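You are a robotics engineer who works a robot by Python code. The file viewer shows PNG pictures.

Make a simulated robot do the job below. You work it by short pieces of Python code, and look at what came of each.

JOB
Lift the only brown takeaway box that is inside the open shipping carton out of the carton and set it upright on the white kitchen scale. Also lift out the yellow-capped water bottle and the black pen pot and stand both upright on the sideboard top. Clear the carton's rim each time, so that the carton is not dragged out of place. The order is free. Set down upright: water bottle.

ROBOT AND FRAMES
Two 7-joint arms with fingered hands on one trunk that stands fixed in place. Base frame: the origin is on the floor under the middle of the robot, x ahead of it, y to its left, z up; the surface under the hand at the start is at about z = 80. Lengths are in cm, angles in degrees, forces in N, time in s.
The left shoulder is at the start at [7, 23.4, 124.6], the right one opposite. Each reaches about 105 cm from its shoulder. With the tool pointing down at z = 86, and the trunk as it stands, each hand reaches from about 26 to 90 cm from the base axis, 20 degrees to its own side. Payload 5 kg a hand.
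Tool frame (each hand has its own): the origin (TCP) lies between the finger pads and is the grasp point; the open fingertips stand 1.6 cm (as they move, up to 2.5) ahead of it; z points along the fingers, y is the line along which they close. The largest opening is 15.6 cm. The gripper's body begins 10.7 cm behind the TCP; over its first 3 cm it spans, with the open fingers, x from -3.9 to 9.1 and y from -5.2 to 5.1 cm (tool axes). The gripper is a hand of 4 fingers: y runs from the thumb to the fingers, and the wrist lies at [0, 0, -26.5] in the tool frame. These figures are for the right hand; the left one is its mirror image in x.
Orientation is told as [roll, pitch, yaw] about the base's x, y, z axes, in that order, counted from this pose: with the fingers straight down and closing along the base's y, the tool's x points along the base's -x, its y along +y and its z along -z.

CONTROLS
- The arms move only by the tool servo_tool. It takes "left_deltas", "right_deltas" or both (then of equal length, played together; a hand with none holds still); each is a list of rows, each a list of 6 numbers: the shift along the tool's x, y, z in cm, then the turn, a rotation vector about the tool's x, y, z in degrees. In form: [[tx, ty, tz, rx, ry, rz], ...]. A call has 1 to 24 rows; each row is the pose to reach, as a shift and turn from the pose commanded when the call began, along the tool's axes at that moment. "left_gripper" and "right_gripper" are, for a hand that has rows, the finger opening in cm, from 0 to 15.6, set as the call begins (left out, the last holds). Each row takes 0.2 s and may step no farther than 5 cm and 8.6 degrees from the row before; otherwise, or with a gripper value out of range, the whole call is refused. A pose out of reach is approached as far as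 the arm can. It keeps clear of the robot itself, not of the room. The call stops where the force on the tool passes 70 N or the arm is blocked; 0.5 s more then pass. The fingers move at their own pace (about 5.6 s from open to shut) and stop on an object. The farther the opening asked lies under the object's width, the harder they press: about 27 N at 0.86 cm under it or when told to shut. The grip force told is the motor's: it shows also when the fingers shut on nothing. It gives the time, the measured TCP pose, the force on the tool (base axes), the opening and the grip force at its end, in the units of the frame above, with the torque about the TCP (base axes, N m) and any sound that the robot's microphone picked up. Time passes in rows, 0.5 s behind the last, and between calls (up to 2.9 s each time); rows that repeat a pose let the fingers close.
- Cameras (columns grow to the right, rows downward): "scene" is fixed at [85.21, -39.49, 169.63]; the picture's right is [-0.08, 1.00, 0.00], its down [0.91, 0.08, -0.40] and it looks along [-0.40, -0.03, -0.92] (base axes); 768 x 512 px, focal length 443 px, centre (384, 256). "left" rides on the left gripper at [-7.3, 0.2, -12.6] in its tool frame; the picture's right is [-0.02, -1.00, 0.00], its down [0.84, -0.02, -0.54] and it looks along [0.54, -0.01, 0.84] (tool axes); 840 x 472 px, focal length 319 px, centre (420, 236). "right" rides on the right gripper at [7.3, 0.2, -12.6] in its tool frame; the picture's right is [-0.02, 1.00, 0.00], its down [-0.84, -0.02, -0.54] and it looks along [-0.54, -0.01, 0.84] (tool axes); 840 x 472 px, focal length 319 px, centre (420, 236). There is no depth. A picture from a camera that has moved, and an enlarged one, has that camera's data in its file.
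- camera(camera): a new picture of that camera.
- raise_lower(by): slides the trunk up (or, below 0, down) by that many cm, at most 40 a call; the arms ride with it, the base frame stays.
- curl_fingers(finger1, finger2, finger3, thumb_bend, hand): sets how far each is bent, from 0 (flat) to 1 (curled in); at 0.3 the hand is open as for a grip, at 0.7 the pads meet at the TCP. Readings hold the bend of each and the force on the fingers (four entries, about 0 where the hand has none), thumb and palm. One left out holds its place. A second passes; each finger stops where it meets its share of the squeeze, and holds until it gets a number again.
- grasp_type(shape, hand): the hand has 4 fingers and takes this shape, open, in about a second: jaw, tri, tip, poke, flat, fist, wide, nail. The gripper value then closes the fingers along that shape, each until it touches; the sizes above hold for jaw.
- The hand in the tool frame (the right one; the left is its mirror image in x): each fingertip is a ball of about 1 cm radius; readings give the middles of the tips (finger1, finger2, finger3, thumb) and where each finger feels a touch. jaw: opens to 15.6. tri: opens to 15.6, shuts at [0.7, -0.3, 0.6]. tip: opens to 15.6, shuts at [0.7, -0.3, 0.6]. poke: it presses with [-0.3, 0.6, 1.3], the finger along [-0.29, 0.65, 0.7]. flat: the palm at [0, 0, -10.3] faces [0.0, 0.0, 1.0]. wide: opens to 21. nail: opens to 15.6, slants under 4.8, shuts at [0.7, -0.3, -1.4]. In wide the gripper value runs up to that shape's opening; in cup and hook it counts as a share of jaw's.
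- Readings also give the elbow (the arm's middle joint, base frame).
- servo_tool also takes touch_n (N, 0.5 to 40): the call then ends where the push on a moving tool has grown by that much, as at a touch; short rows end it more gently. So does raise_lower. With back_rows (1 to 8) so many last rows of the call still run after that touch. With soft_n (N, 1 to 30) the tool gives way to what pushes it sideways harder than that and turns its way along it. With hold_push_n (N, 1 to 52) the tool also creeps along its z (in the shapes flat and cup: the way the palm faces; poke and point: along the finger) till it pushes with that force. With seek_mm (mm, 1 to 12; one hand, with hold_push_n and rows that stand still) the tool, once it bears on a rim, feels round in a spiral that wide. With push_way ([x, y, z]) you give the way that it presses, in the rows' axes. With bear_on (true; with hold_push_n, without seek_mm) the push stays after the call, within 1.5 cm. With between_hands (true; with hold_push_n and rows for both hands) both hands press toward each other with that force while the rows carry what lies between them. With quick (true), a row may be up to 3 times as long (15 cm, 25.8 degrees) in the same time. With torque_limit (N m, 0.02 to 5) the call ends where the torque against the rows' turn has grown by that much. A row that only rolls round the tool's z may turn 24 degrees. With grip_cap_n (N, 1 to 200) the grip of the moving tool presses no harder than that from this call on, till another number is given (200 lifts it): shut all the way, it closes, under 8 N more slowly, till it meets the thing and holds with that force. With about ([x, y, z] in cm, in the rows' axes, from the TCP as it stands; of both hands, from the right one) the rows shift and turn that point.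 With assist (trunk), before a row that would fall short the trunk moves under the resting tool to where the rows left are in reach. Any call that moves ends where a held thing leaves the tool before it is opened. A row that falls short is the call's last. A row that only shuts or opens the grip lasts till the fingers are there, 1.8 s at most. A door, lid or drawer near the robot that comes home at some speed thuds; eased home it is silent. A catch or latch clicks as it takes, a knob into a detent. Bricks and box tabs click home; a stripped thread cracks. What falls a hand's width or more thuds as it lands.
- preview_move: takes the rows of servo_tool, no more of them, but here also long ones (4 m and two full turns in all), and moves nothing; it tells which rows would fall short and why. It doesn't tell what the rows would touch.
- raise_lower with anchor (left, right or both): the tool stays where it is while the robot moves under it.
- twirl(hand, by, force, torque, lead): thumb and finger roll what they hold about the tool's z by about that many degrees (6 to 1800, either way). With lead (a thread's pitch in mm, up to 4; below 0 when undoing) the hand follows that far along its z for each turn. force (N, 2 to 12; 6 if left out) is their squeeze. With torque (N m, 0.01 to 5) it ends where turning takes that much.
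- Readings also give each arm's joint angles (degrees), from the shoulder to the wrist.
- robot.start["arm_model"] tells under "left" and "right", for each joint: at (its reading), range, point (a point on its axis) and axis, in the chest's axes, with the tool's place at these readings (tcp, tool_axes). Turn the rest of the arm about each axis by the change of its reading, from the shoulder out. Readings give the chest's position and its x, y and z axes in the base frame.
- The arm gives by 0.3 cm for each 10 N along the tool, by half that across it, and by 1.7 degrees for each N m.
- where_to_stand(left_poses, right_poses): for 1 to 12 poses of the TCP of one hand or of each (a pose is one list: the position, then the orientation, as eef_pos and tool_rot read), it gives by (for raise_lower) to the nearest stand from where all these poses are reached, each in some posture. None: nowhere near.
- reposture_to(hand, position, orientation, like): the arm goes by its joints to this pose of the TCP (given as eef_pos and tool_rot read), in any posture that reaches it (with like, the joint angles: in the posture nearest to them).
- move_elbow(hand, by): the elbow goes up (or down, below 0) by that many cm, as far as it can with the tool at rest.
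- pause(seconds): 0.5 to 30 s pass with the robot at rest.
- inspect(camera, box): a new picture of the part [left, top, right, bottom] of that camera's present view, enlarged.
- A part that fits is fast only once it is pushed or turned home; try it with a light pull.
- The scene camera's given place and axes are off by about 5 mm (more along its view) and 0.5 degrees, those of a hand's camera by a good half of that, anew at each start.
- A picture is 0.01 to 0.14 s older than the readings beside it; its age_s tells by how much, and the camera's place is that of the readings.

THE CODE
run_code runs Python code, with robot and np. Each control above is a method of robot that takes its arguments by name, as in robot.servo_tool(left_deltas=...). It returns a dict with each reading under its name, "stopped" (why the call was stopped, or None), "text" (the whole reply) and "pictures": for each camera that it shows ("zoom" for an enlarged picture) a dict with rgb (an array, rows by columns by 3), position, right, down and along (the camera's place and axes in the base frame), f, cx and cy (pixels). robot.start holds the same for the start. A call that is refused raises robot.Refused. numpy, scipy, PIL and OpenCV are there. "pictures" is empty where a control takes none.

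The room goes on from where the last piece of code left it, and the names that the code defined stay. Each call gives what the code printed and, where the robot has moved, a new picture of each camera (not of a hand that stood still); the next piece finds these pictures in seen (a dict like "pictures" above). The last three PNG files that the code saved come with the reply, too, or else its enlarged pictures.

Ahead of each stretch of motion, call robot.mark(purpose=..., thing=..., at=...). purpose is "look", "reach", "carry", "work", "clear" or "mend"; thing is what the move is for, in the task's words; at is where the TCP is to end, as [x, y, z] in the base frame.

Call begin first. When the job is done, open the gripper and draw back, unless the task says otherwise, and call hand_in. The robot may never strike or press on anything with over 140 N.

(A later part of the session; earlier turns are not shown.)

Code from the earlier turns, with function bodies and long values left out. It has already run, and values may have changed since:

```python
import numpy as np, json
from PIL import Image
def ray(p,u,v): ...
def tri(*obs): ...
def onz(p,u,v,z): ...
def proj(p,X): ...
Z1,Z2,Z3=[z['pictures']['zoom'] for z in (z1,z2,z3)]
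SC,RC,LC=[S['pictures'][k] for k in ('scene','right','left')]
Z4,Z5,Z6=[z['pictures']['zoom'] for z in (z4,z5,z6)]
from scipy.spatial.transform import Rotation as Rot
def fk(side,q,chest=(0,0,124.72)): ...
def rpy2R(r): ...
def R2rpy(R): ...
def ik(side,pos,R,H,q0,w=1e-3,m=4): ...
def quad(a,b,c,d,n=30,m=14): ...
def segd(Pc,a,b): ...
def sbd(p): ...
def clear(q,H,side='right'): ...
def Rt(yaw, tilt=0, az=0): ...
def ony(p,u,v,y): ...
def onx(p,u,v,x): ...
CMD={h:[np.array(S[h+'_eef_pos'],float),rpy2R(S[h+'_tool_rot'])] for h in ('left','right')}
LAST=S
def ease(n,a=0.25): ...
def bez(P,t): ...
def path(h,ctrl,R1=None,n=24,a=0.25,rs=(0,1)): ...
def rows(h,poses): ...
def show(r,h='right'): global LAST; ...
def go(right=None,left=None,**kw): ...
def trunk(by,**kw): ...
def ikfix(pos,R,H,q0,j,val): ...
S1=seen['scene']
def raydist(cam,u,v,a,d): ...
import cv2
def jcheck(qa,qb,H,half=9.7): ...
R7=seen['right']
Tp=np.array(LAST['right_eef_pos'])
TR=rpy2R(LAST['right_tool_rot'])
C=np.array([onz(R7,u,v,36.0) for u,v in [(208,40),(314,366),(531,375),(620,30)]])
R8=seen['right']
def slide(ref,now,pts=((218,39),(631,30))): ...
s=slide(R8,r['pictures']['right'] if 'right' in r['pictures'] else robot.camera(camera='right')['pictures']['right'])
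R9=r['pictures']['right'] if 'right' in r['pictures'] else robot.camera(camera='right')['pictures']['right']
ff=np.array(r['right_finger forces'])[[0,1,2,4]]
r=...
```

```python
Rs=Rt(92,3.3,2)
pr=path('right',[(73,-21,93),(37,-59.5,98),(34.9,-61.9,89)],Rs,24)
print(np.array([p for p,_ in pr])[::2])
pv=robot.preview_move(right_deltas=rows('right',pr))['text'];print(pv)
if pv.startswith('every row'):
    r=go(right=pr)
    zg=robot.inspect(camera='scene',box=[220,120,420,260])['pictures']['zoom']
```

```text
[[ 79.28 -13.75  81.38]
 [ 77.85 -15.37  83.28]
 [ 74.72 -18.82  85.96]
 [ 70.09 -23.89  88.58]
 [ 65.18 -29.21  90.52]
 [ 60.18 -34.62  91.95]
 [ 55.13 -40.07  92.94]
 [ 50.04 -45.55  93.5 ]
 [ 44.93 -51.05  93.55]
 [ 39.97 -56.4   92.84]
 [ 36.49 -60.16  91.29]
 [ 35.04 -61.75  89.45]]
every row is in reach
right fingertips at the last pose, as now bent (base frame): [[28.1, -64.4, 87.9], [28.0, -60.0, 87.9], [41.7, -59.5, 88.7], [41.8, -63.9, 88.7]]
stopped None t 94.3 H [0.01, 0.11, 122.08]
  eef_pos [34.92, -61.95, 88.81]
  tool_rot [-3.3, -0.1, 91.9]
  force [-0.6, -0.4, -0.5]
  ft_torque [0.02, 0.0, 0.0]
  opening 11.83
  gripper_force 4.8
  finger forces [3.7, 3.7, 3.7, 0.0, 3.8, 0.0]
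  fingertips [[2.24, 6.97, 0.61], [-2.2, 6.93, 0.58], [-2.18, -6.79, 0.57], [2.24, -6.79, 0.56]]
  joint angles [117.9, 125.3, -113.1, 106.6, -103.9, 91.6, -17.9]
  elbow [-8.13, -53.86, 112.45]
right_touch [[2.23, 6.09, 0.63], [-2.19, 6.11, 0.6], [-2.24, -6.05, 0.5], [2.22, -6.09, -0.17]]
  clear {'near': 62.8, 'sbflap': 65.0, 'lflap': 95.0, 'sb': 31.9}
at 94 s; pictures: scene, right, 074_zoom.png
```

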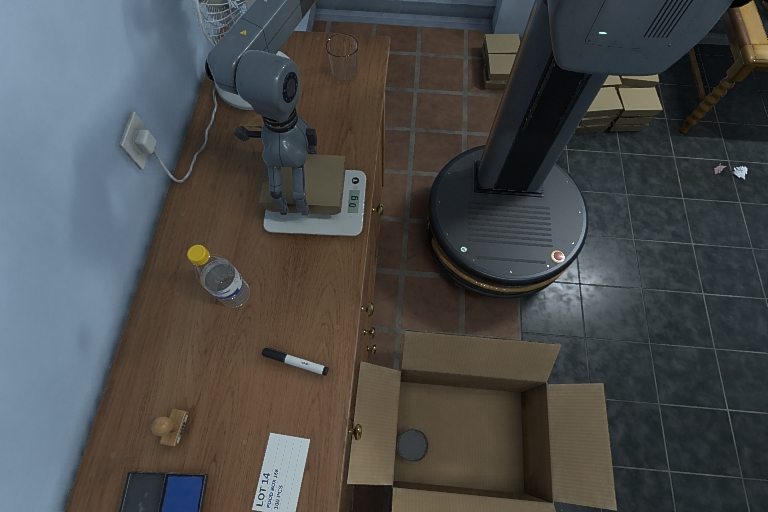

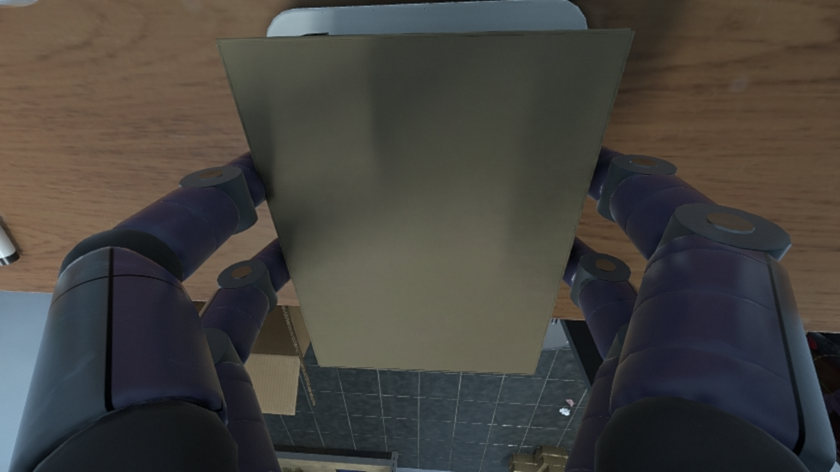

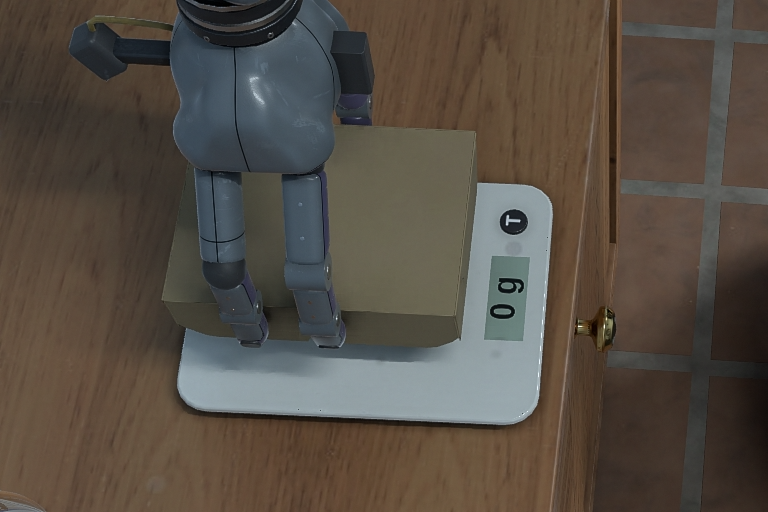

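```python
print([onz(zg,u,v,90.1) for u,v in [(163,300),(455,316),(476,131)]])
p0,Rc=CMD['right']
r=go(right=[(p0+[0,0.15*min(1,(i+1)/4),-0.25*(i+1)],Rc) for i in range(14)],touch_n=2)
if r['stopped'] and r['right_eef_pos'][2]<87.4:
    robot.mark(purpose='clear',thing='brown takeaway box',at=[38,-58,96])
    r=go(right=[tuple(CMD['right'])]*1,right_gripper=14.8)
zg=robot.inspect(camera='scene',box=[220,120,420,260])['pictures']['zoom']
```

```text
[array([ 40.83, -69.05,  90.1 ]), array([ 40.47, -52.48,  90.1 ]), array([ 27.87, -52.8 ,  90.1 ])]
resync right
stopped stopped in row 13 (right hand): the force on the tool changed by as much as was asked; the commanded pose now lies on the row's line, as far along as the tool got t 97.5 H [0.04, 0.01, 122.14]
  eef_pos [35.1, -61.68, 86.0]
  tool_rot [-3.3, 0.0, 91.9]
  force [-0.1, 0.8, 0.8]
  ft_torque [0.01, 0.04, 0.04]
  opening 11.82
  gripper_force 4.0
  finger forces [3.6, 3.7, 3.6, 0.1, 3.8, 0.1]
  fingertips [[2.24, 6.97, 0.61], [-2.2, 6.93, 0.58], [-2.18, -6.79, 0.57], [2.24, -6.79, 0.56]]
  joint angles [117.6, 125.3, -116.6, 105.9, -104.8, 87.8, -17.7]
  elbow [-8.19, -53.5, 112.11]
right_touch [[2.26, 6.09, 0.63], [-2.25, 6.14, 0.59], [-2.16, -5.99, 0.51], [2.21, -6.09, -0.22]]
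  clear {'near': 60.4, 'sbflap': 62.6, 'lflap': 93.0, 'sb': 31.7}
stopped None t 98.9 H [0.05, 0.0, 122.15]
  eef_pos [34.98, -61.84, 86.03]
  tool_rot [-3.4, 0.1, 91.9]
  force [0.0, 0.2, 0.6]
  ft_torque [-0.01, -0.01, 0.03]
  opening 14.75
  gripper_force 0.1
  finger forces [0.0, 0.0, 0.0, 0.1, 0.1, 0.1]
  fingertips [[2.18, 8.29, 0.63], [-2.17, 8.41, 0.6], [-2.14, -8.44, 0.57], [2.16, -8.41, 0.66]]
  joint angles [117.5, 125.4, -116.5, 105.9, -104.8, 87.7, -17.9]
  elbow [-8.19, -53.5, 112.11]
  clear {'near': 60.5, 'sbflap': 62.6, 'lflap': 93.0, 'sb': 31.7}
at 99 s; pictures: scene, right, 078_zoom.png
```

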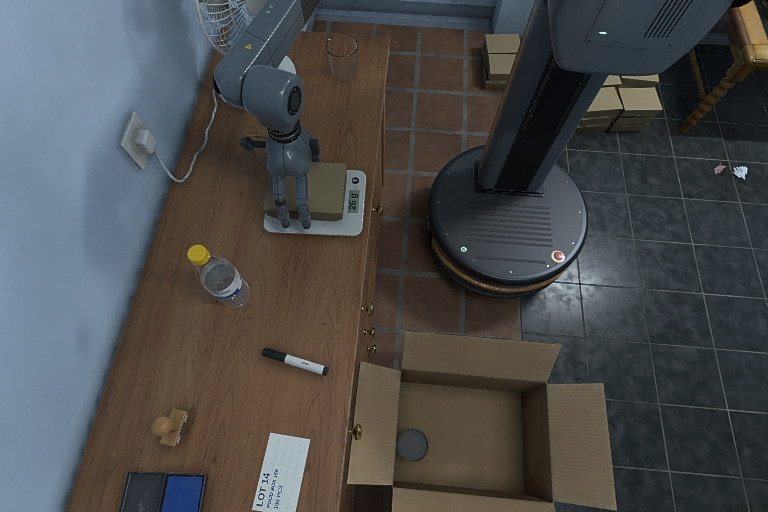

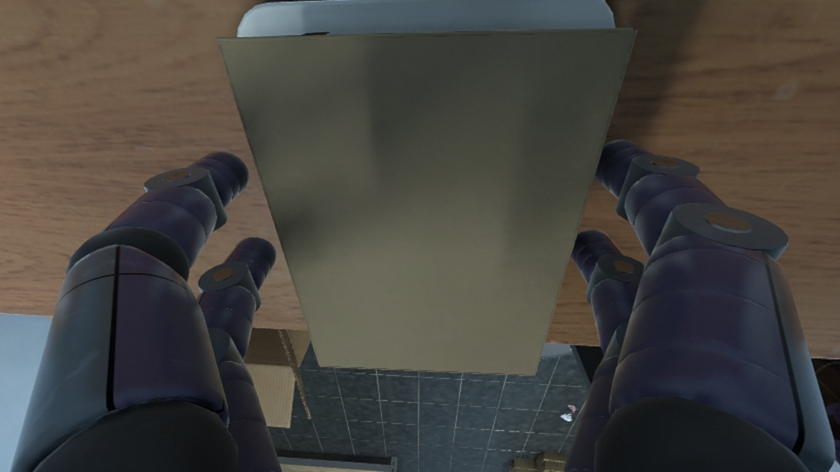

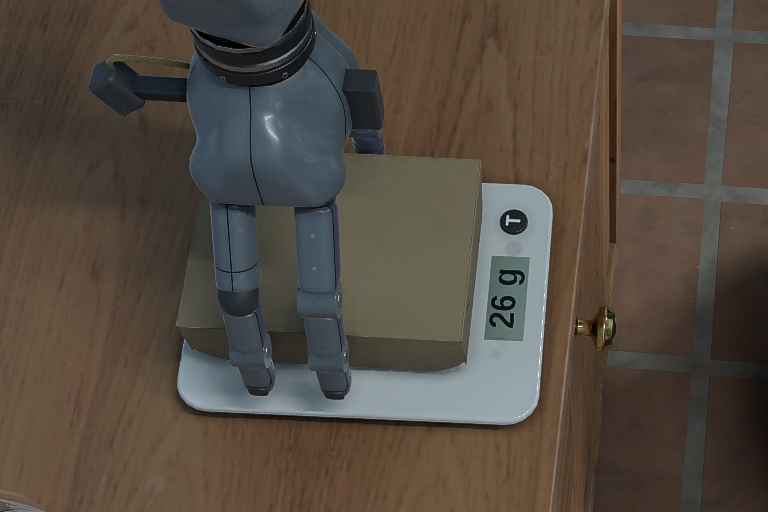

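```python
zh=robot.inspect(camera='scene',box=[370,405,490,485])['pictures']['zoom']
print('wall',onz(Z1,162,133,52.4),onz(Z1,141,445,52.4),onz(Z4,53,307,52.4))
WALL=np.vstack([quad((66.3,-36.6,30.4),(93.2,-36.6,30.4),(93.2,-36.6,52.4),(66.3,-36.6,52.4),50,40),quad((66.3,-36.6,52.4),(93.2,-36.6,52.4),(93.2,-46.9,61.5),(66.3,-46.9,61.5),50,25)])
def R2t(yaw,tx,ty):
    return Rot.from_rotvec([0,-np.radians(tx),0]).as_matrix()@Rot.from_rotvec([-np.radians(ty),0,0]).as_matrix()@rpy2R([0,0,yaw])
HP=[(9.4,y,z) for y in(-2,2) for z in(-10.7,-15.3)]+[(-5.5,y,z) for y in(-1,1) for z in(-12.4,-15.7)]+[(x,y,z) for x in(-4.2,4.2) for y in(-5.2,5.2) for z in(-10.7,-16.5)]+[(x,y,z) for x in(-3.4,3.4) for y,z in((-8.5,-6),(8.5,-6),(-7.3,0.6),(7.3,0.6))]
for yaw,tx,ty,zt in [(90,8,28,37.9),(90,10,28,37.8),(90,12,28,37.6),(90,10,25,37.9),(-82,8,10,38.5),(-82,6,10,38.6)]:
    R=R2t(yaw,tx,ty);pos=np.array([84.05,-31.5,zt]);W=np.array([pos+R@h for h in HP])
    wc=min(np.min(np.linalg.norm(WALL-w,axis=1)) for w in W)
    for Hh in (80,83):
        q,e=ikfix(pos,R,Hh,[88,15,-140,30,-50,60,15 if yaw>0 else 160],2,-140)
        print(yaw,tx,ty,Hh,R[:,2],q.round(0),round(e,2),{k:float(v) for k,v in clear(q,Hh)[0].items()},'wall',round(wc,1),'miny',W[:,1].min().round(1),'maxx',W[:,0].max().round(1))
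```

```text
wall [ 66.19 -36.73  52.4 ] [ 93.27 -36.71  52.4 ] [ 84.31 -36.62  52.4 ]
90 8 28 80 [ 0.12 -0.47 -0.87] [  88.    9. -140.   23.  -73.   69.   19.] 0.0 {'near': 7.3, 'sbflap': 16.7, 'lflap': 21.9, 'sb': 17.7} wall 1.8 miny -34.8 maxx 92.0
90 8 28 83 [ 0.12 -0.47 -0.87] [  82.    6. -140.   15.  -72.   68.   17.] 0.0 {'near': 7.0, 'sbflap': 16.6, 'lflap': 21.9, 'sb': 19.3} wall 1.8 miny -34.8 maxx 92.0
90 10 28 80 [ 0.15 -0.47 -0.87] [  90.   11. -140.   28.  -75.   67.   23.] 0.0 {'near': 7.5, 'sbflap': 16.7, 'lflap': 21.8, 'sb': 16.7} wall 1.8 miny -34.8 maxx 91.8
90 10 28 83 [ 0.15 -0.47 -0.87] [  85.    9. -140.   22.  -75.   65.   21.] 0.0 {'near': 7.5, 'sbflap': 16.6, 'lflap': 21.8, 'sb': 18.0} wall 1.8 miny -34.8 maxx 91.8
90 12 28 80 [ 0.18 -0.47 -0.86] [  91.   12. -140.   32.  -78.   64.   26.] 0.0 {'near': 7.5, 'sbflap': 16.6, 'lflap': 21.6, 'sb': 15.9} wall 1.8 miny -34.8 maxx 91.6
90 12 28 83 [ 0.18 -0.47 -0.86] [  87.   10. -140.   27.  -77.   63.   25.] 0.0 {'near': 7.6, 'sbflap': 16.5, 'lflap': 21.6, 'sb': 17.0} wall 1.8 miny -34.8 maxx 91.6
90 10 25 80 [ 0.16 -0.42 -0.89] [  91.   13. -140.   30.  -73.   65.   21.] 0.0 {'near': 8.0, 'sbflap': 16.0, 'lflap': 23.2, 'sb': 15.5} wall 1.1 miny -35.5 maxx 91.7
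90 10 25 83 [ 0.16 -0.42 -0.89] [  86.   11. -140.   25.  -72.   64.   20.] 0.0 {'near': 8.1, 'sbflap': 16.0, 'lflap': 23.2, 'sb': 16.6} wall 1.1 miny -35.5 maxx 91.7
-82 8 10 80 [ 0.14 -0.17 -0.98] [  92.   19. -140.   32.  -56.   62.  180.] 0.0 {'near': 9.1, 'sbflap': 11.8, 'lflap': 30.3, 'sb': 11.4} wall 0.7 miny -35.9 maxx 92.0
-82 8 10 83 [ 0.14 -0.17 -0.98] [  88.   18. -140.   27.  -55.   60.  179.] 0.0 {'near': 9.4, 'sbflap': 11.8, 'lflap': 30.3, 'sb': 12.4} wall 0.7 miny -35.9 maxx 92.0
-82 6 10 80 [ 0.1  -0.17 -0.98] [  90.   17. -140.   26.  -54.   65.  177.] 0.0 {'near': 9.0, 'sbflap': 11.9, 'lflap': 30.4, 'sb': 12.6} wall 0.7 miny -35.9 maxx 92.2
-82 6 10 83 [ 0.1  -0.17 -0.98] [  86.   15. -140.   21.  -53.   64.  176.] 0.0 {'near': 9.1, 'sbflap': 11.9, 'lflap': 30.4, 'sb': 12.9} wall 0.7 miny -35.9 maxx 92.2
at 99 s; pictures: 080_zoom.png
```

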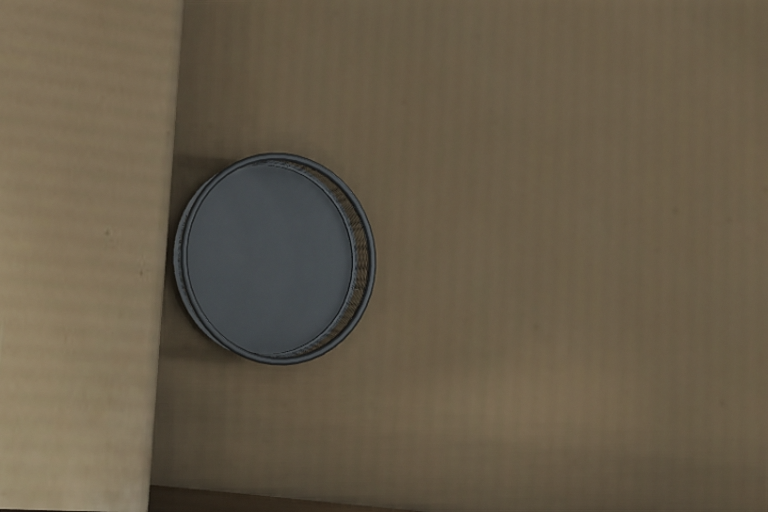

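```python
robot.mark(purpose='clear',thing='brown takeaway box',at=[39,-56,95])
r=go(right=path('right',[(34.9,-61.8,94),(39,-56,95)],None,6))
Rp_=R2t(90,9,27)
pr=path('right',[(58,-29,96),(84.0,-31.4,78.8)],Rp_,18)
pv=robot.preview_move(right_deltas=rows('right',pr))['text'];print(pv)
print('sb',min(min(sbd(p+R@h) for h in HP) for p,R in pr))
if pv.startswith('every row') and not r['stopped']:
    robot.mark(purpose='reach',thing='black pen pot',at=[84.0,-31.5,37.9])
    r=go(right=pr,right_gripper=10.2)
    print(clear(r['right_joint angles'],r['chest position'][2]-(r['right_eef_pos'][2]-37.9)))
    if not r['stopped']: r=trunk(-22)
```

```text
stopped None t 100.6 H [0.04, 0.0, 122.18]
  eef_pos [38.77, -56.14, 95.08]
  tool_rot [-3.3, -0.1, 91.9]
  force [0.1, -0.5, 0.9]
  ft_torque [-0.02, 0.01, 0.04]
  opening 14.76
  gripper_force 0.1
  finger forces [0.1, 0.1, 0.0, 0.1, 0.0, 0.0]
  fingertips [[2.18, 8.29, 0.63], [-2.17, 8.41, 0.6], [-2.14, -8.44, 0.57], [2.16, -8.41, 0.66]]
  joint angles [119.5, 118.3, -110.3, 111.4, -100.1, 97.3, -7.2]
  elbow [-4.64, -55.98, 114.04]
  clear {'near': 64.6, 'sbflap': 67.4, 'lflap': 94.3, 'sb': 34.0}
every row is in reach
right fingertips at the last pose, as now bent (base frame): [[75.5, -33.6, 78.0], [75.7, -29.7, 76.0], [92.3, -29.7, 78.6], [92.0, -33.6, 80.6]]
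sb 11.798183517915824
stopped None t 104.8 H [0.05, 0.01, 122.17]
  eef_pos [83.68, -31.31, 78.76]
  tool_rot [-9.9, 26.4, 85.3]
  force [0.0, 0.5, -0.2]
  ft_torque [0.01, -0.03, 0.04]
  opening 10.09
  gripper_force 0.1
  finger forces [0.0, 0.0, 0.0, 0.0, 0.1, 0.0]
  fingertips [[2.19, 6.0, 0.75], [-2.14, 5.94, 0.65], [-2.28, -6.12, 0.69], [2.19, -5.99, 0.69]]
  joint angles [83.7, 13.9, -117.1, 26.0, -96.0, 71.2, 21.5]
  elbow [41.3, -28.85, 116.79]
  clear {'near': 43.4, 'sbflap': 48.8, 'lflap': 51.0, 'sb': 33.2}
({'near': np.float64(6.6), 'sbflap': np.float64(16.6), 'lflap': np.float64(22.1), 'sb': np.float64(14.9)}, array([ 41.42, -28.94,  76.02]))
stopped None t 107.8 H [0.0, 0.04, 99.95]
  eef_pos [83.62, -31.28, 56.79]
  tool_rot [-9.9, 26.4, 85.3]
  force [0.2, 0.9, 0.3]
  ft_torque [0.01, 0.0, 0.03]
  opening 10.09
  gripper_force 0.1
  finger forces [0.0, 0.1, 0.0, 0.1, 0.1, 0.1]
  fingertips [[2.19, 6.0, 0.75], [-2.14, 5.94, 0.65], [-2.28, -6.12, 0.69], [2.19, -5.99, 0.69]]
  joint angles [84.4, 13.9, -119.3, 26.5, -94.0, 70.8, 21.7]
  elbow [41.43, -29.01, 94.86]
  clear {'near': 23.6, 'sbflap': 30.6, 'lflap': 34.2, 'sb': 20.6}
at 108 s; pictures: scene, right, left
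```

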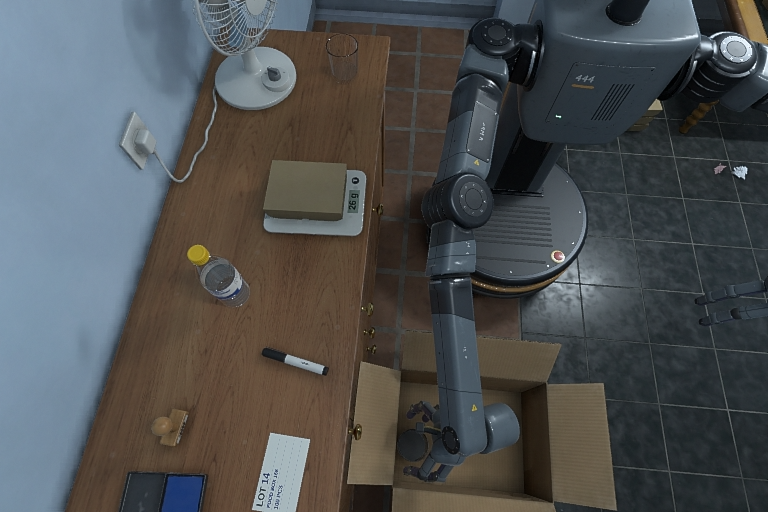

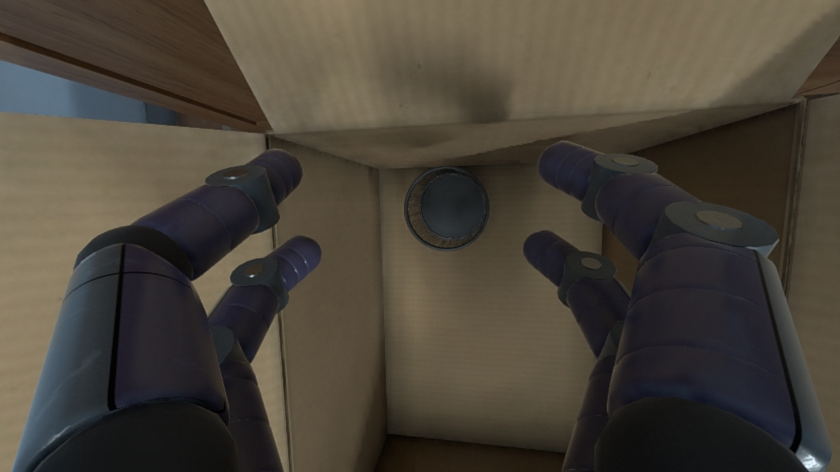

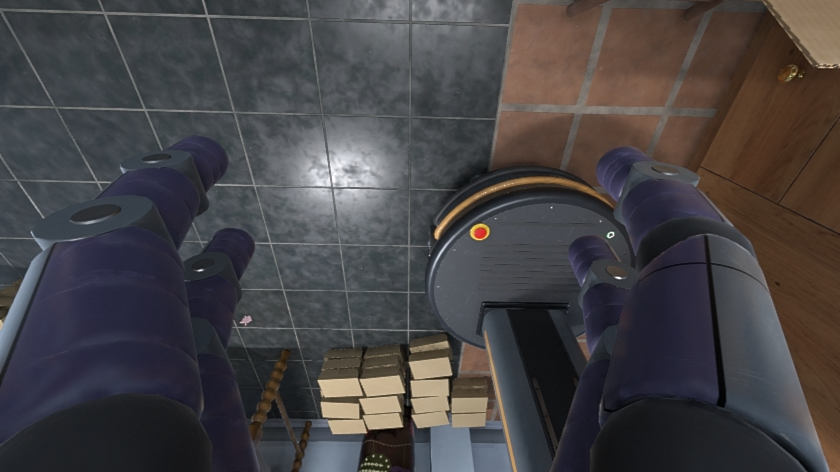

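```python
RA=seen['right']
for zz in (39.5,40,40.5):
    Pz=np.array([onz(RA,u,v,zz) for u,v in [(404,208),(489.5,208),(447,166),(447,250)]]);print(zz,Pz.mean(0),np.linalg.norm(Pz[0]-Pz[1]),np.linalg.norm(Pz[2]-Pz[3]))
print('scene',[onz(zh,u,v,40) for u,v in [(174,258),(377,258),(275,152),(275,365)]])
print(tri((RA,447,208),(Z5,88,295),(zh,275.5,258.5)))
print('rim',onz(RA,273,134,52.4),onz(RA,500,120,52.4),onz(RA,797,103,52.4),onz(RA,283,300,52.4))
print(tri((RA,273,134),(Z2,231,341)),tri((RA,797,103),(Z1,162,133)))
Tp=np.array(LAST['right_eef_pos']);TR=rpy2R(LAST['right_tool_rot'])
print(np.array([Tp+TR@t for t in LAST['right_fingertips']]))
W=np.array([Tp+TR@h for h in HP]);print(W[:,1].min(),W[:,0].max(),CMD['right'][0])
```

```text
39.5 [ 83.88 -31.58  39.5 ] 8.461512867094166 8.280730644091737
40 [ 83.84 -31.59  40.  ] 8.321538319325347 8.140743209314495
40.5 [ 83.8 -31.6  40.5] 8.191562732470524 8.020754328615233
scene [array([ 84.11, -36.02,  40.  ]), array([ 83.39, -27.52,  40.  ]), array([ 79.61, -32.03,  40.  ]), array([ 87.83, -31.55,  40.  ])]
(array([ 83.66, -31.39,  39.87]), [0.27, 0.65, 0.39])
rim [ 93.59 -36.7   52.4 ] [ 79.75 -36.68  52.4 ] [ 65.84 -36.59  52.4 ] [ 93.71 -26.01  52.4 ]
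(array([ 92.17, -36.18,  54.14]), [0.24, 0.24]) (array([ 66.2 , -36.62,  52.78]), [0.13, 0.13])
[[ 77.63 -33.55  56.18]
 [ 78.   -29.64  54.35]
 [ 89.93 -29.58  56.11]
 [ 89.47 -33.57  58.08]]
-34.858707488888406 91.45528815209326 [ 84.  -31.4  56.8]
at 108 s; pictures: none, as the robot has not moved
```

```python
robot.mark(purpose='reach',thing='black pen pot',at=[83.7,-31.3,37.5])
r=trunk(-19.3,touch_n=4)
if not r['stopped']:
    r=go(right=[tuple(CMD['right'])]*2,right_gripper=6.0,grip_cap_n=7)
```

```text
stopped None t 120.5 H [0.06, -0.01, 80.82]
  eef_pos [83.55, -31.43, 37.49]
  tool_rot [-9.9, 26.4, 85.3]
  force [-0.8, 0.0, -0.2]
  ft_torque [-0.01, 0.02, -0.02]
  opening 10.09
  gripper_force 0.0
  finger forces [0.1, 0.1, 0.1, 0.0, 0.1, 0.1]
  fingertips [[2.19, 6.0, 0.75], [-2.14, 5.94, 0.65], [-2.28, -6.12, 0.69], [2.19, -5.99, 0.69]]
  joint angles [84.3, 14.0, -118.7, 26.4, -94.6, 70.9, 21.7]
  elbow [41.7, -28.81, 75.93]
  clear {'near': 6.4, 'sbflap': 16.3, 'lflap': 22.1, 'sb': 14.9}
stopped None t 122.0 H [0.05, -0.01, 80.82]
  eef_pos [83.55, -31.43, 37.48]
  tool_rot [-9.9, 26.4, 85.4]
  force [-0.2, 0.2, -0.6]
  ft_torque [0.03, 0.04, 0.0]
  opening 6.75
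  gripper_force 7.0
  finger forces [4.4, 6.8, 5.4, 0.0, 6.2, 0.0]
  fingertips [[2.14, 4.12, 0.6], [-2.2, 4.42, 0.48], [-2.21, -4.26, 0.61], [2.21, -4.4, 0.54]]
  joint angles [84.2, 13.9, -118.7, 26.2, -94.6, 70.9, 21.6]
  elbow [41.6, -28.99, 75.97]
right_touch [[1.99, 3.39, 0.49], [-2.16, 3.69, 0.79], [-2.06, -3.46, 0.53], [2.09, -3.74, -0.02]]
  clear {'near': 6.3, 'sbflap': 16.3, 'lflap': 22.1, 'sb': 14.9}
at 122 s; pictures: scene, right, left
```

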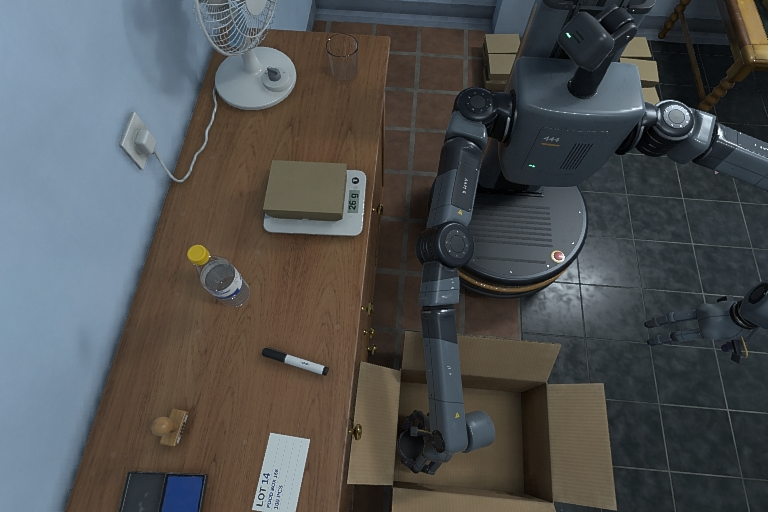

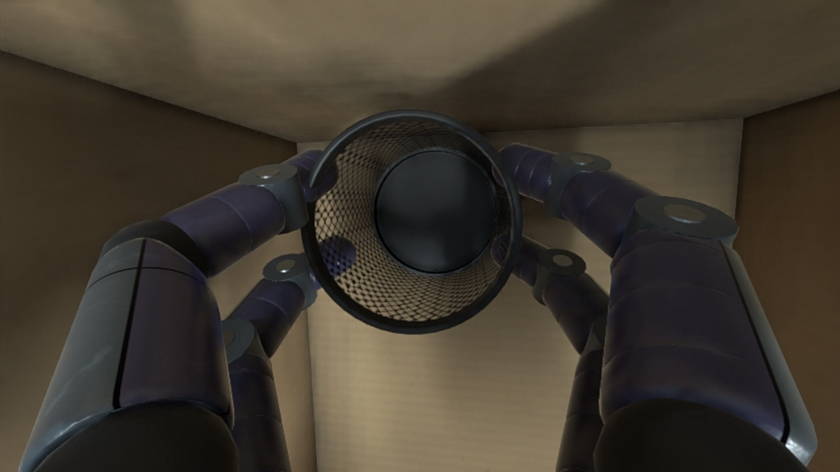

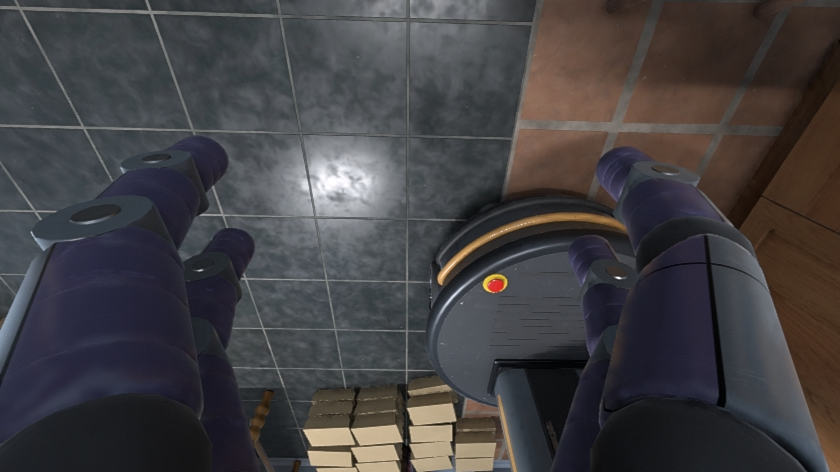

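```python
RB=seen['right']
robot.mark(purpose='carry',thing='black pen pot',at=[57,-56.5,87])
r=go(right=path('right',[(83.8,-30.8,39.5),(83,-28.5,42.5)],None,5))
ff=np.array(r['right_finger forces'])[[0,1,2,4]]
if not r['stopped'] and ff.min()>1.5:
    r=trunk(40)
pr=path('right',[(79,-30,96),(58,-55,98),(57,-56.5,89)],None,18)
print(np.array([p for p,_ in pr]))
print(robot.preview_move(right_deltas=rows('right',pr))['text'])
```

```text
stopped None t 123.5 H [0.06, -0.02, 80.82]
  eef_pos [82.49, -28.47, 42.47]
  tool_rot [-10.1, 26.6, 85.4]
  force [0.5, 0.2, -1.2]
  ft_torque [-0.03, 0.02, 0.0]
  opening 6.74
  gripper_force 7.2
  finger forces [4.4, 6.6, 5.3, 0.0, 6.0, 0.1]
  fingertips [[2.14, 4.12, 0.6], [-2.2, 4.42, 0.48], [-2.21, -4.26, 0.61], [2.21, -4.4, 0.54]]
  joint angles [90.9, 17.2, -119.0, 38.0, -95.5, 75.4, 27.3]
  elbow [41.45, -31.13, 79.87]
right_touch [[1.9, 3.34, 0.51], [-2.08, 3.74, 0.84], [-2.0, -3.48, 0.53], [2.07, -3.81, 0.07]]
  clear {'near': 10.2, 'sbflap': 22.1, 'lflap': 22.1, 'sb': 13.2}
stopped None t 129.2 H [0.12, -0.1, 120.7]
  eef_pos [82.48, -28.54, 82.33]
  tool_rot [-10.0, 26.6, 85.5]
  force [-0.4, -0.2, -1.5]
  ft_torque [-0.01, -0.02, 0.0]
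  opening 6.74
  gripper_force 6.9
  finger forces [4.7, 6.7, 5.5, 0.0, 6.0, 0.0]
  fingertips [[2.14, 4.12, 0.6], [-2.2, 4.42, 0.48], [-2.21, -4.26, 0.61], [2.21, -4.4, 0.54]]
  joint angles [90.8, 17.1, -119.1, 37.8, -95.3, 75.4, 27.1]
  elbow [41.64, -30.84, 119.43]
right_touch [[1.85, 3.39, 0.63], [-2.13, 3.66, 0.8], [-1.99, -3.49, 0.61], [2.14, -3.82, 0.02]]
  clear {'near': 46.1, 'sbflap': 53.4, 'lflap': 52.3, 'sb': 37.9}
[[ 82.84 -28.57  82.99]
 [ 82.42 -28.81  84.12]
 [ 81.59 -29.4   85.78]
 [ 80.23 -30.56  87.74]
 [ 78.39 -32.3   89.66]
 [ 76.4  -34.31  91.18]
 [ 74.35 -36.47  92.37]
 [ 72.26 -38.73  93.27]
 [ 70.15 -41.07  93.91]
 [ 68.04 -43.45  94.32]
 [ 65.93 -45.86  94.49]
 [ 63.83 -48.28  94.39]
 [ 61.77 -50.7   93.97]
 [ 59.79 -53.05  93.13]
 [ 58.29 -54.86  91.92]
 [ 57.42 -55.94  90.58]
 [ 57.08 -56.39  89.5 ]
 [ 57.   -56.5   89.  ]]
every row is in reach
right fingertips at the last pose, as now bent (base frame): [[52.5, -58.7, 88.8], [52.5, -54.8, 86.8], [61.0, -54.8, 88.1], [60.8, -58.7, 90.1]]
at 129 s; pictures: scene, right, left
```

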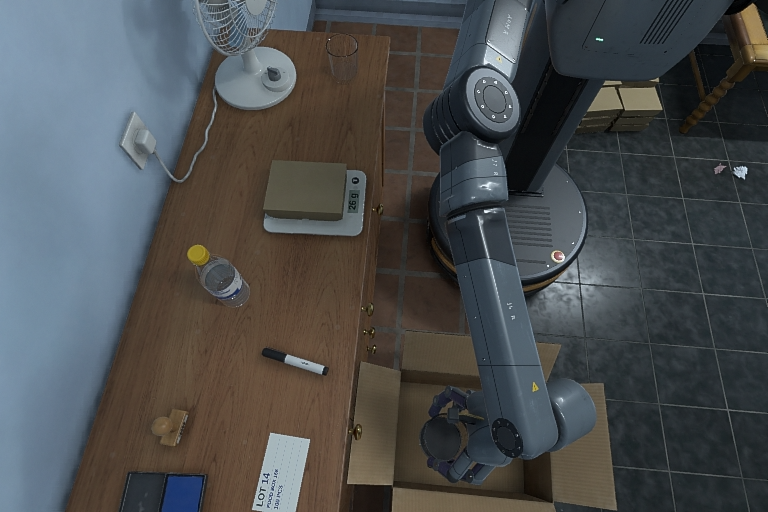

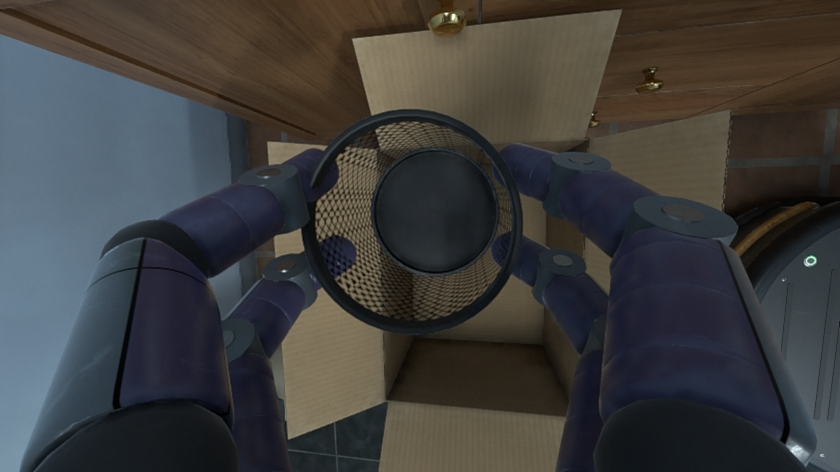

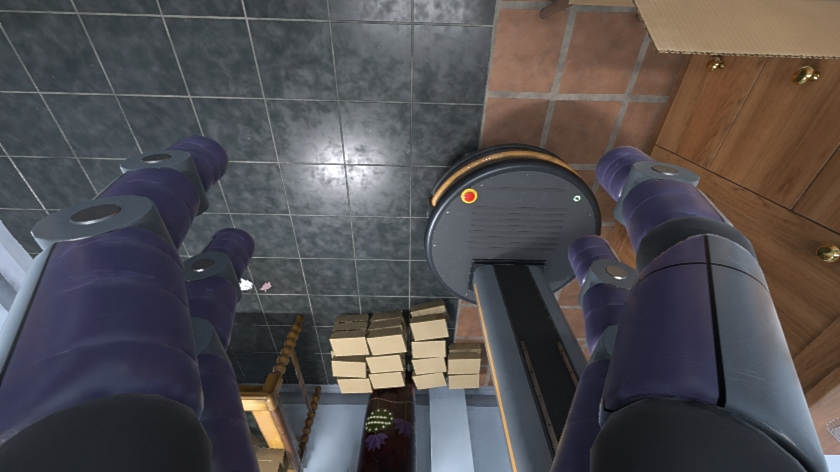

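```python
r=go(right=pr)
if not r['stopped']:
    p0,Rc=CMD['right']
    r=go(right=[(p0+[0,0,-0.25*(i+1)],Rc) for i in range(14)],touch_n=2.2)
    if r['stopped'] and r['right_eef_pos'][2]<87.5:
        robot.mark(purpose='clear',thing='black pen pot',at=[53,-40,104])
        r=go(right=[tuple(CMD['right'])]*1,right_gripper=11)
```

```text
stopped None t 133.1 H [-0.08, -0.11, 120.77]
  eef_pos [56.64, -56.58, 88.9]
  tool_rot [-10.1, 26.6, 85.5]
  force [-0.1, -0.3, -0.7]
  ft_torque [0.02, 0.01, -0.01]
  opening 6.74
  gripper_force 6.3
  finger forces [4.7, 6.5, 5.4, 0.0, 5.9, 0.0]
  fingertips [[2.14, 4.12, 0.6], [-2.2, 4.42, 0.48], [-2.21, -4.26, 0.61], [2.21, -4.4, 0.54]]
  joint angles [115.8, 83.5, -124.5, 99.7, -117.3, 81.0, 22.0]
  elbow [13.74, -58.01, 121.97]
right_touch [[1.93, 3.39, 0.56], [-2.1, 3.69, 0.79], [-2.06, -3.53, 0.63], [2.14, -3.82, -0.05]]
  clear {'near': 49.2, 'sbflap': 52.5, 'lflap': 76.2, 'sb': 32.2}
resync right
stopped stopped in row 10 (right hand): the force on the tool changed by as much as was asked; the commanded pose now lies on the row's line, as far along as the tool got t 135.6 H [-0.09, -0.1, 120.77]
  eef_pos [56.49, -56.57, 86.97]
  tool_rot [-10.0, 26.5, 85.5]
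  force [0.6, 0.0, -0.8]
  ft_torque [-0.03, -0.02, 0.04]
  opening 6.74
  gripper_force 7.2
  finger forces [4.8, 6.6, 5.5, 0.0, 5.8, 0.1]
  fingertips [[2.2, 4.09, 0.57], [-2.2, 4.42, 0.48], [-2.21, -4.26, 0.61], [2.21, -4.4, 0.54]]
  joint angles [113.7, 82.7, -124.9, 99.1, -117.7, 79.0, 23.3]
  elbow [14.26, -57.71, 121.96]
right_touch [[1.92, 3.32, 0.54], [-2.13, 3.71, 0.8], [-1.99, -3.57, 0.61], [2.06, -3.79, -0.01]]
  clear {'near': 47.3, 'sbflap': 50.6, 'lflap': 74.7, 'sb': 30.3}
stopped None t 137.2 H [-0.09, -0.09, 120.77]
  eef_pos [56.51, -56.45, 87.11]
  tool_rot [-10.1, 26.7, 85.5]
  force [0.7, -0.4, 0.2]
  ft_torque [0.02, -0.01, 0.02]
  opening 10.72
  gripper_force 0.0
  finger forces [0.0, 0.1, 0.0, 0.0, 0.0, 0.0]
  fingertips [[2.19, 6.4, 0.57], [-2.19, 6.38, 0.51], [-2.21, -6.45, 0.55], [2.11, -6.43, 0.6]]
  joint angles [113.7, 82.8, -124.8, 99.2, -117.8, 79.0, 23.4]
  elbow [14.03, -57.9, 121.91]
  clear {'near': 47.4, 'sbflap': 50.7, 'lflap': 74.8, 'sb': 30.4}
at 137 s; pictures: scene, right
```

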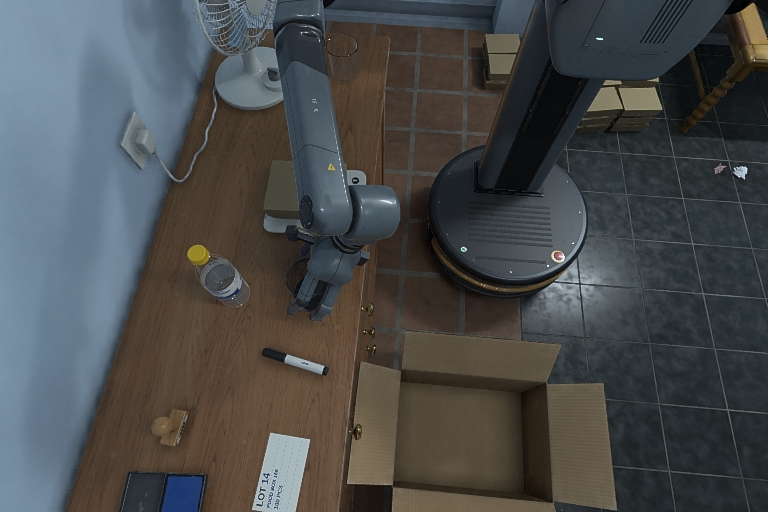

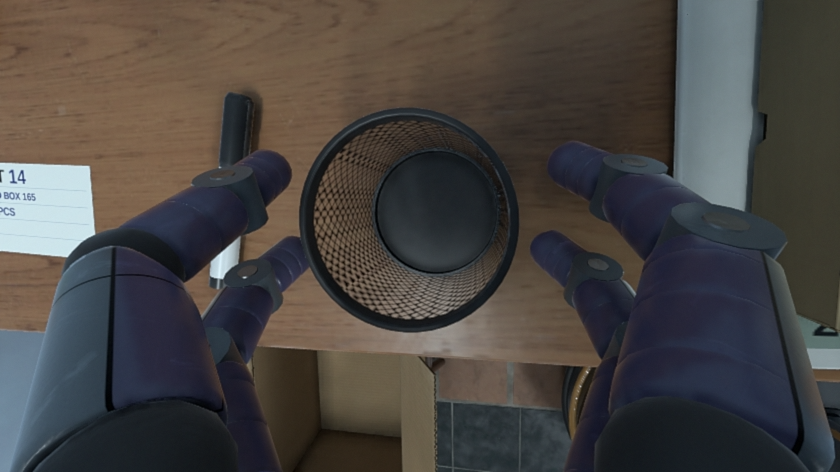

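```python
robot.mark(purpose='clear',thing='black pen pot',at=[56,-40,100])
r=go(right=path('right',[(56.6,-56.3,98),(56,-40,100)],None,9),right_gripper=15.6)
F=robot.camera(camera='scene')['pictures']['scene']
d=np.abs(F['rgb'].astype(int)-SC['rgb'].astype(int)).max(2)
Image.fromarray(np.clip(d*4,0,255).astype(np.uint8)).save('diff.png')
zz=robot.inspect(camera='scene',box=[140,140,420,330])['pictures']['zoom'];Image.fromarray(zz['rgb']).save('end1.png')
zz=robot.inspect(camera='scene',box=[340,320,628,512])['pictures']['zoom'];Image.fromarray(zz['rgb']).save('end2.png')
```

```text
stopped None t 139.3 H [-0.08, -0.08, 120.82]
  eef_pos [55.99, -39.73, 100.17]
  tool_rot [-10.1, 26.8, 85.4]
  force [0.5, 0.1, -0.1]
  ft_torque [0.01, -0.03, 0.01]
  opening 15.54
  gripper_force 0.1
  finger forces [0.1, 0.1, 0.0, 0.0, 0.0, 0.0]
  fingertips [[2.24, 8.77, 0.62], [-2.14, 8.81, 0.59], [-2.15, -8.84, 0.76], [2.25, -8.7, 0.6]]
  joint angles [119.0, 70.6, -115.3, 109.9, -107.4, 98.4, 37.5]
  elbow [20.29, -55.73, 126.65]
  clear {'near': 59.7, 'sbflap': 66.2, 'lflap': 74.7, 'sb': 44.5}
at 139 s; pictures: scene, right, diff.png, end1.png, end2.png
```

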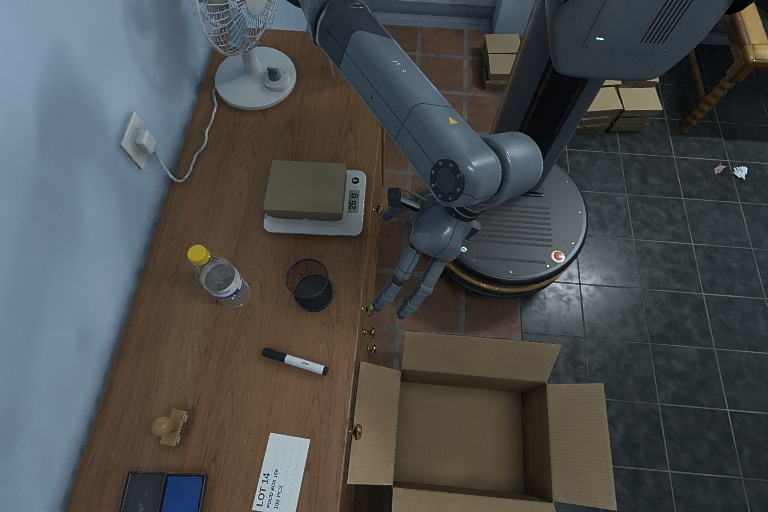

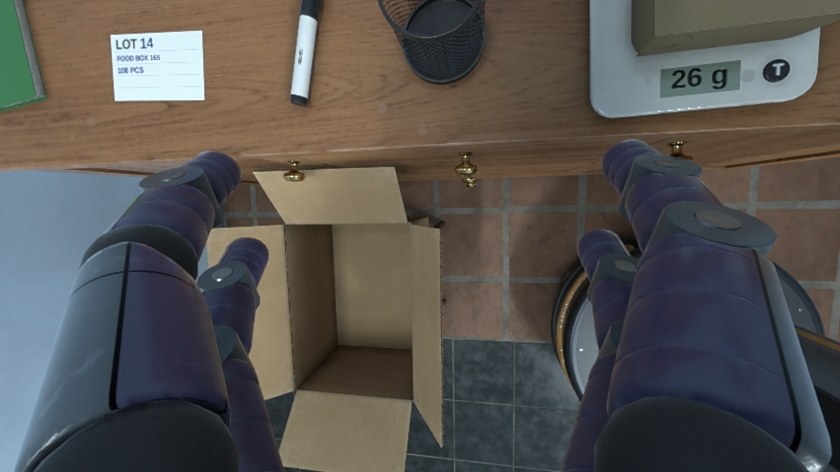

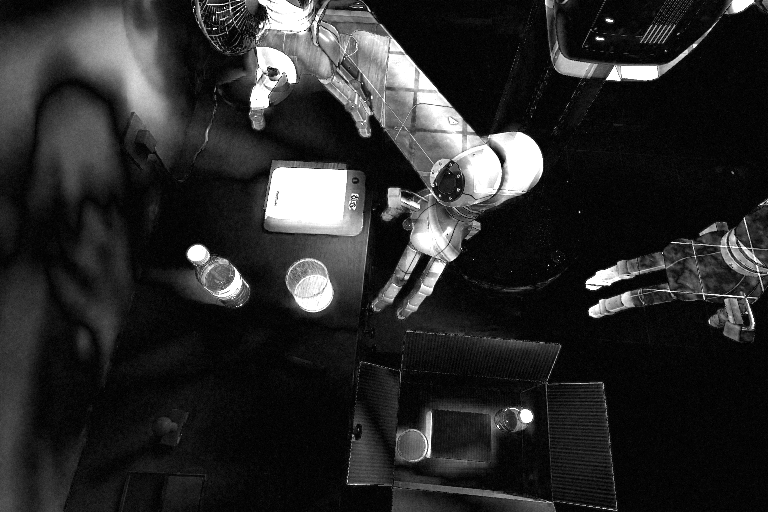

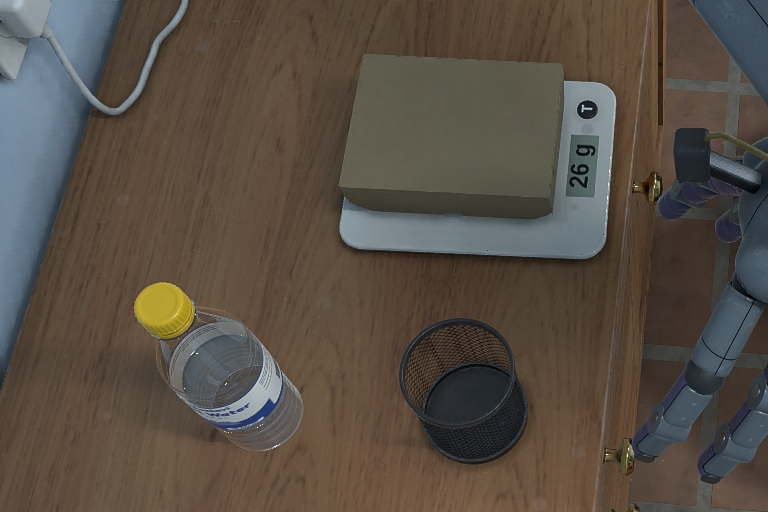

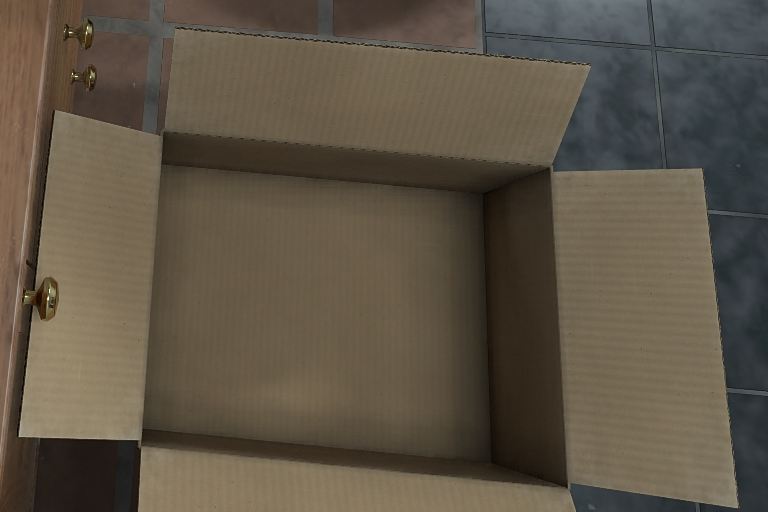

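```python
crop=lambda p:np.array(Image.fromarray(p['rgb'][0:115,185:305]).resize((360,345),Image.LANCZOS))
Image.fromarray(np.hstack([crop(SC),crop(S1),crop(F)])).save('fan.png')
print(onz(zz,590,65,63.5)-onz(Z1,588,64,63.5),onz(zz,176,28,64)-onz(Z1,174,29,64))
```

```text
[0.08 0.17 0.  ] [-0.11  0.17  0.  ]
at 139 s; pictures: fan.png
```

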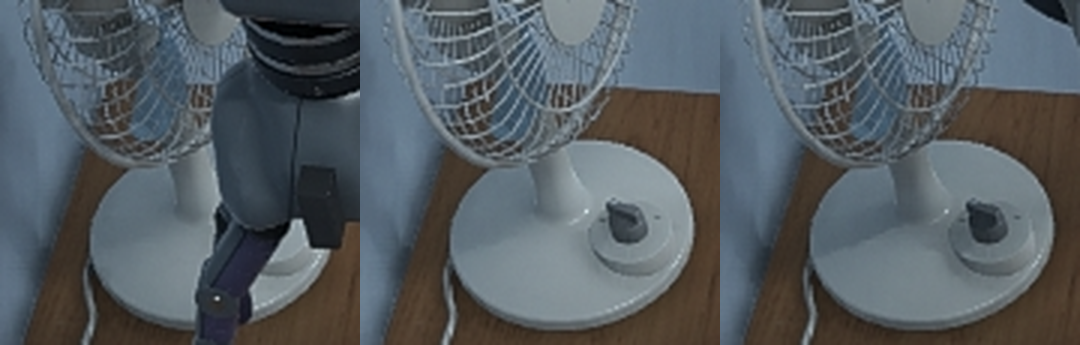

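Request:
hand_in()

```text
Handed in.
```

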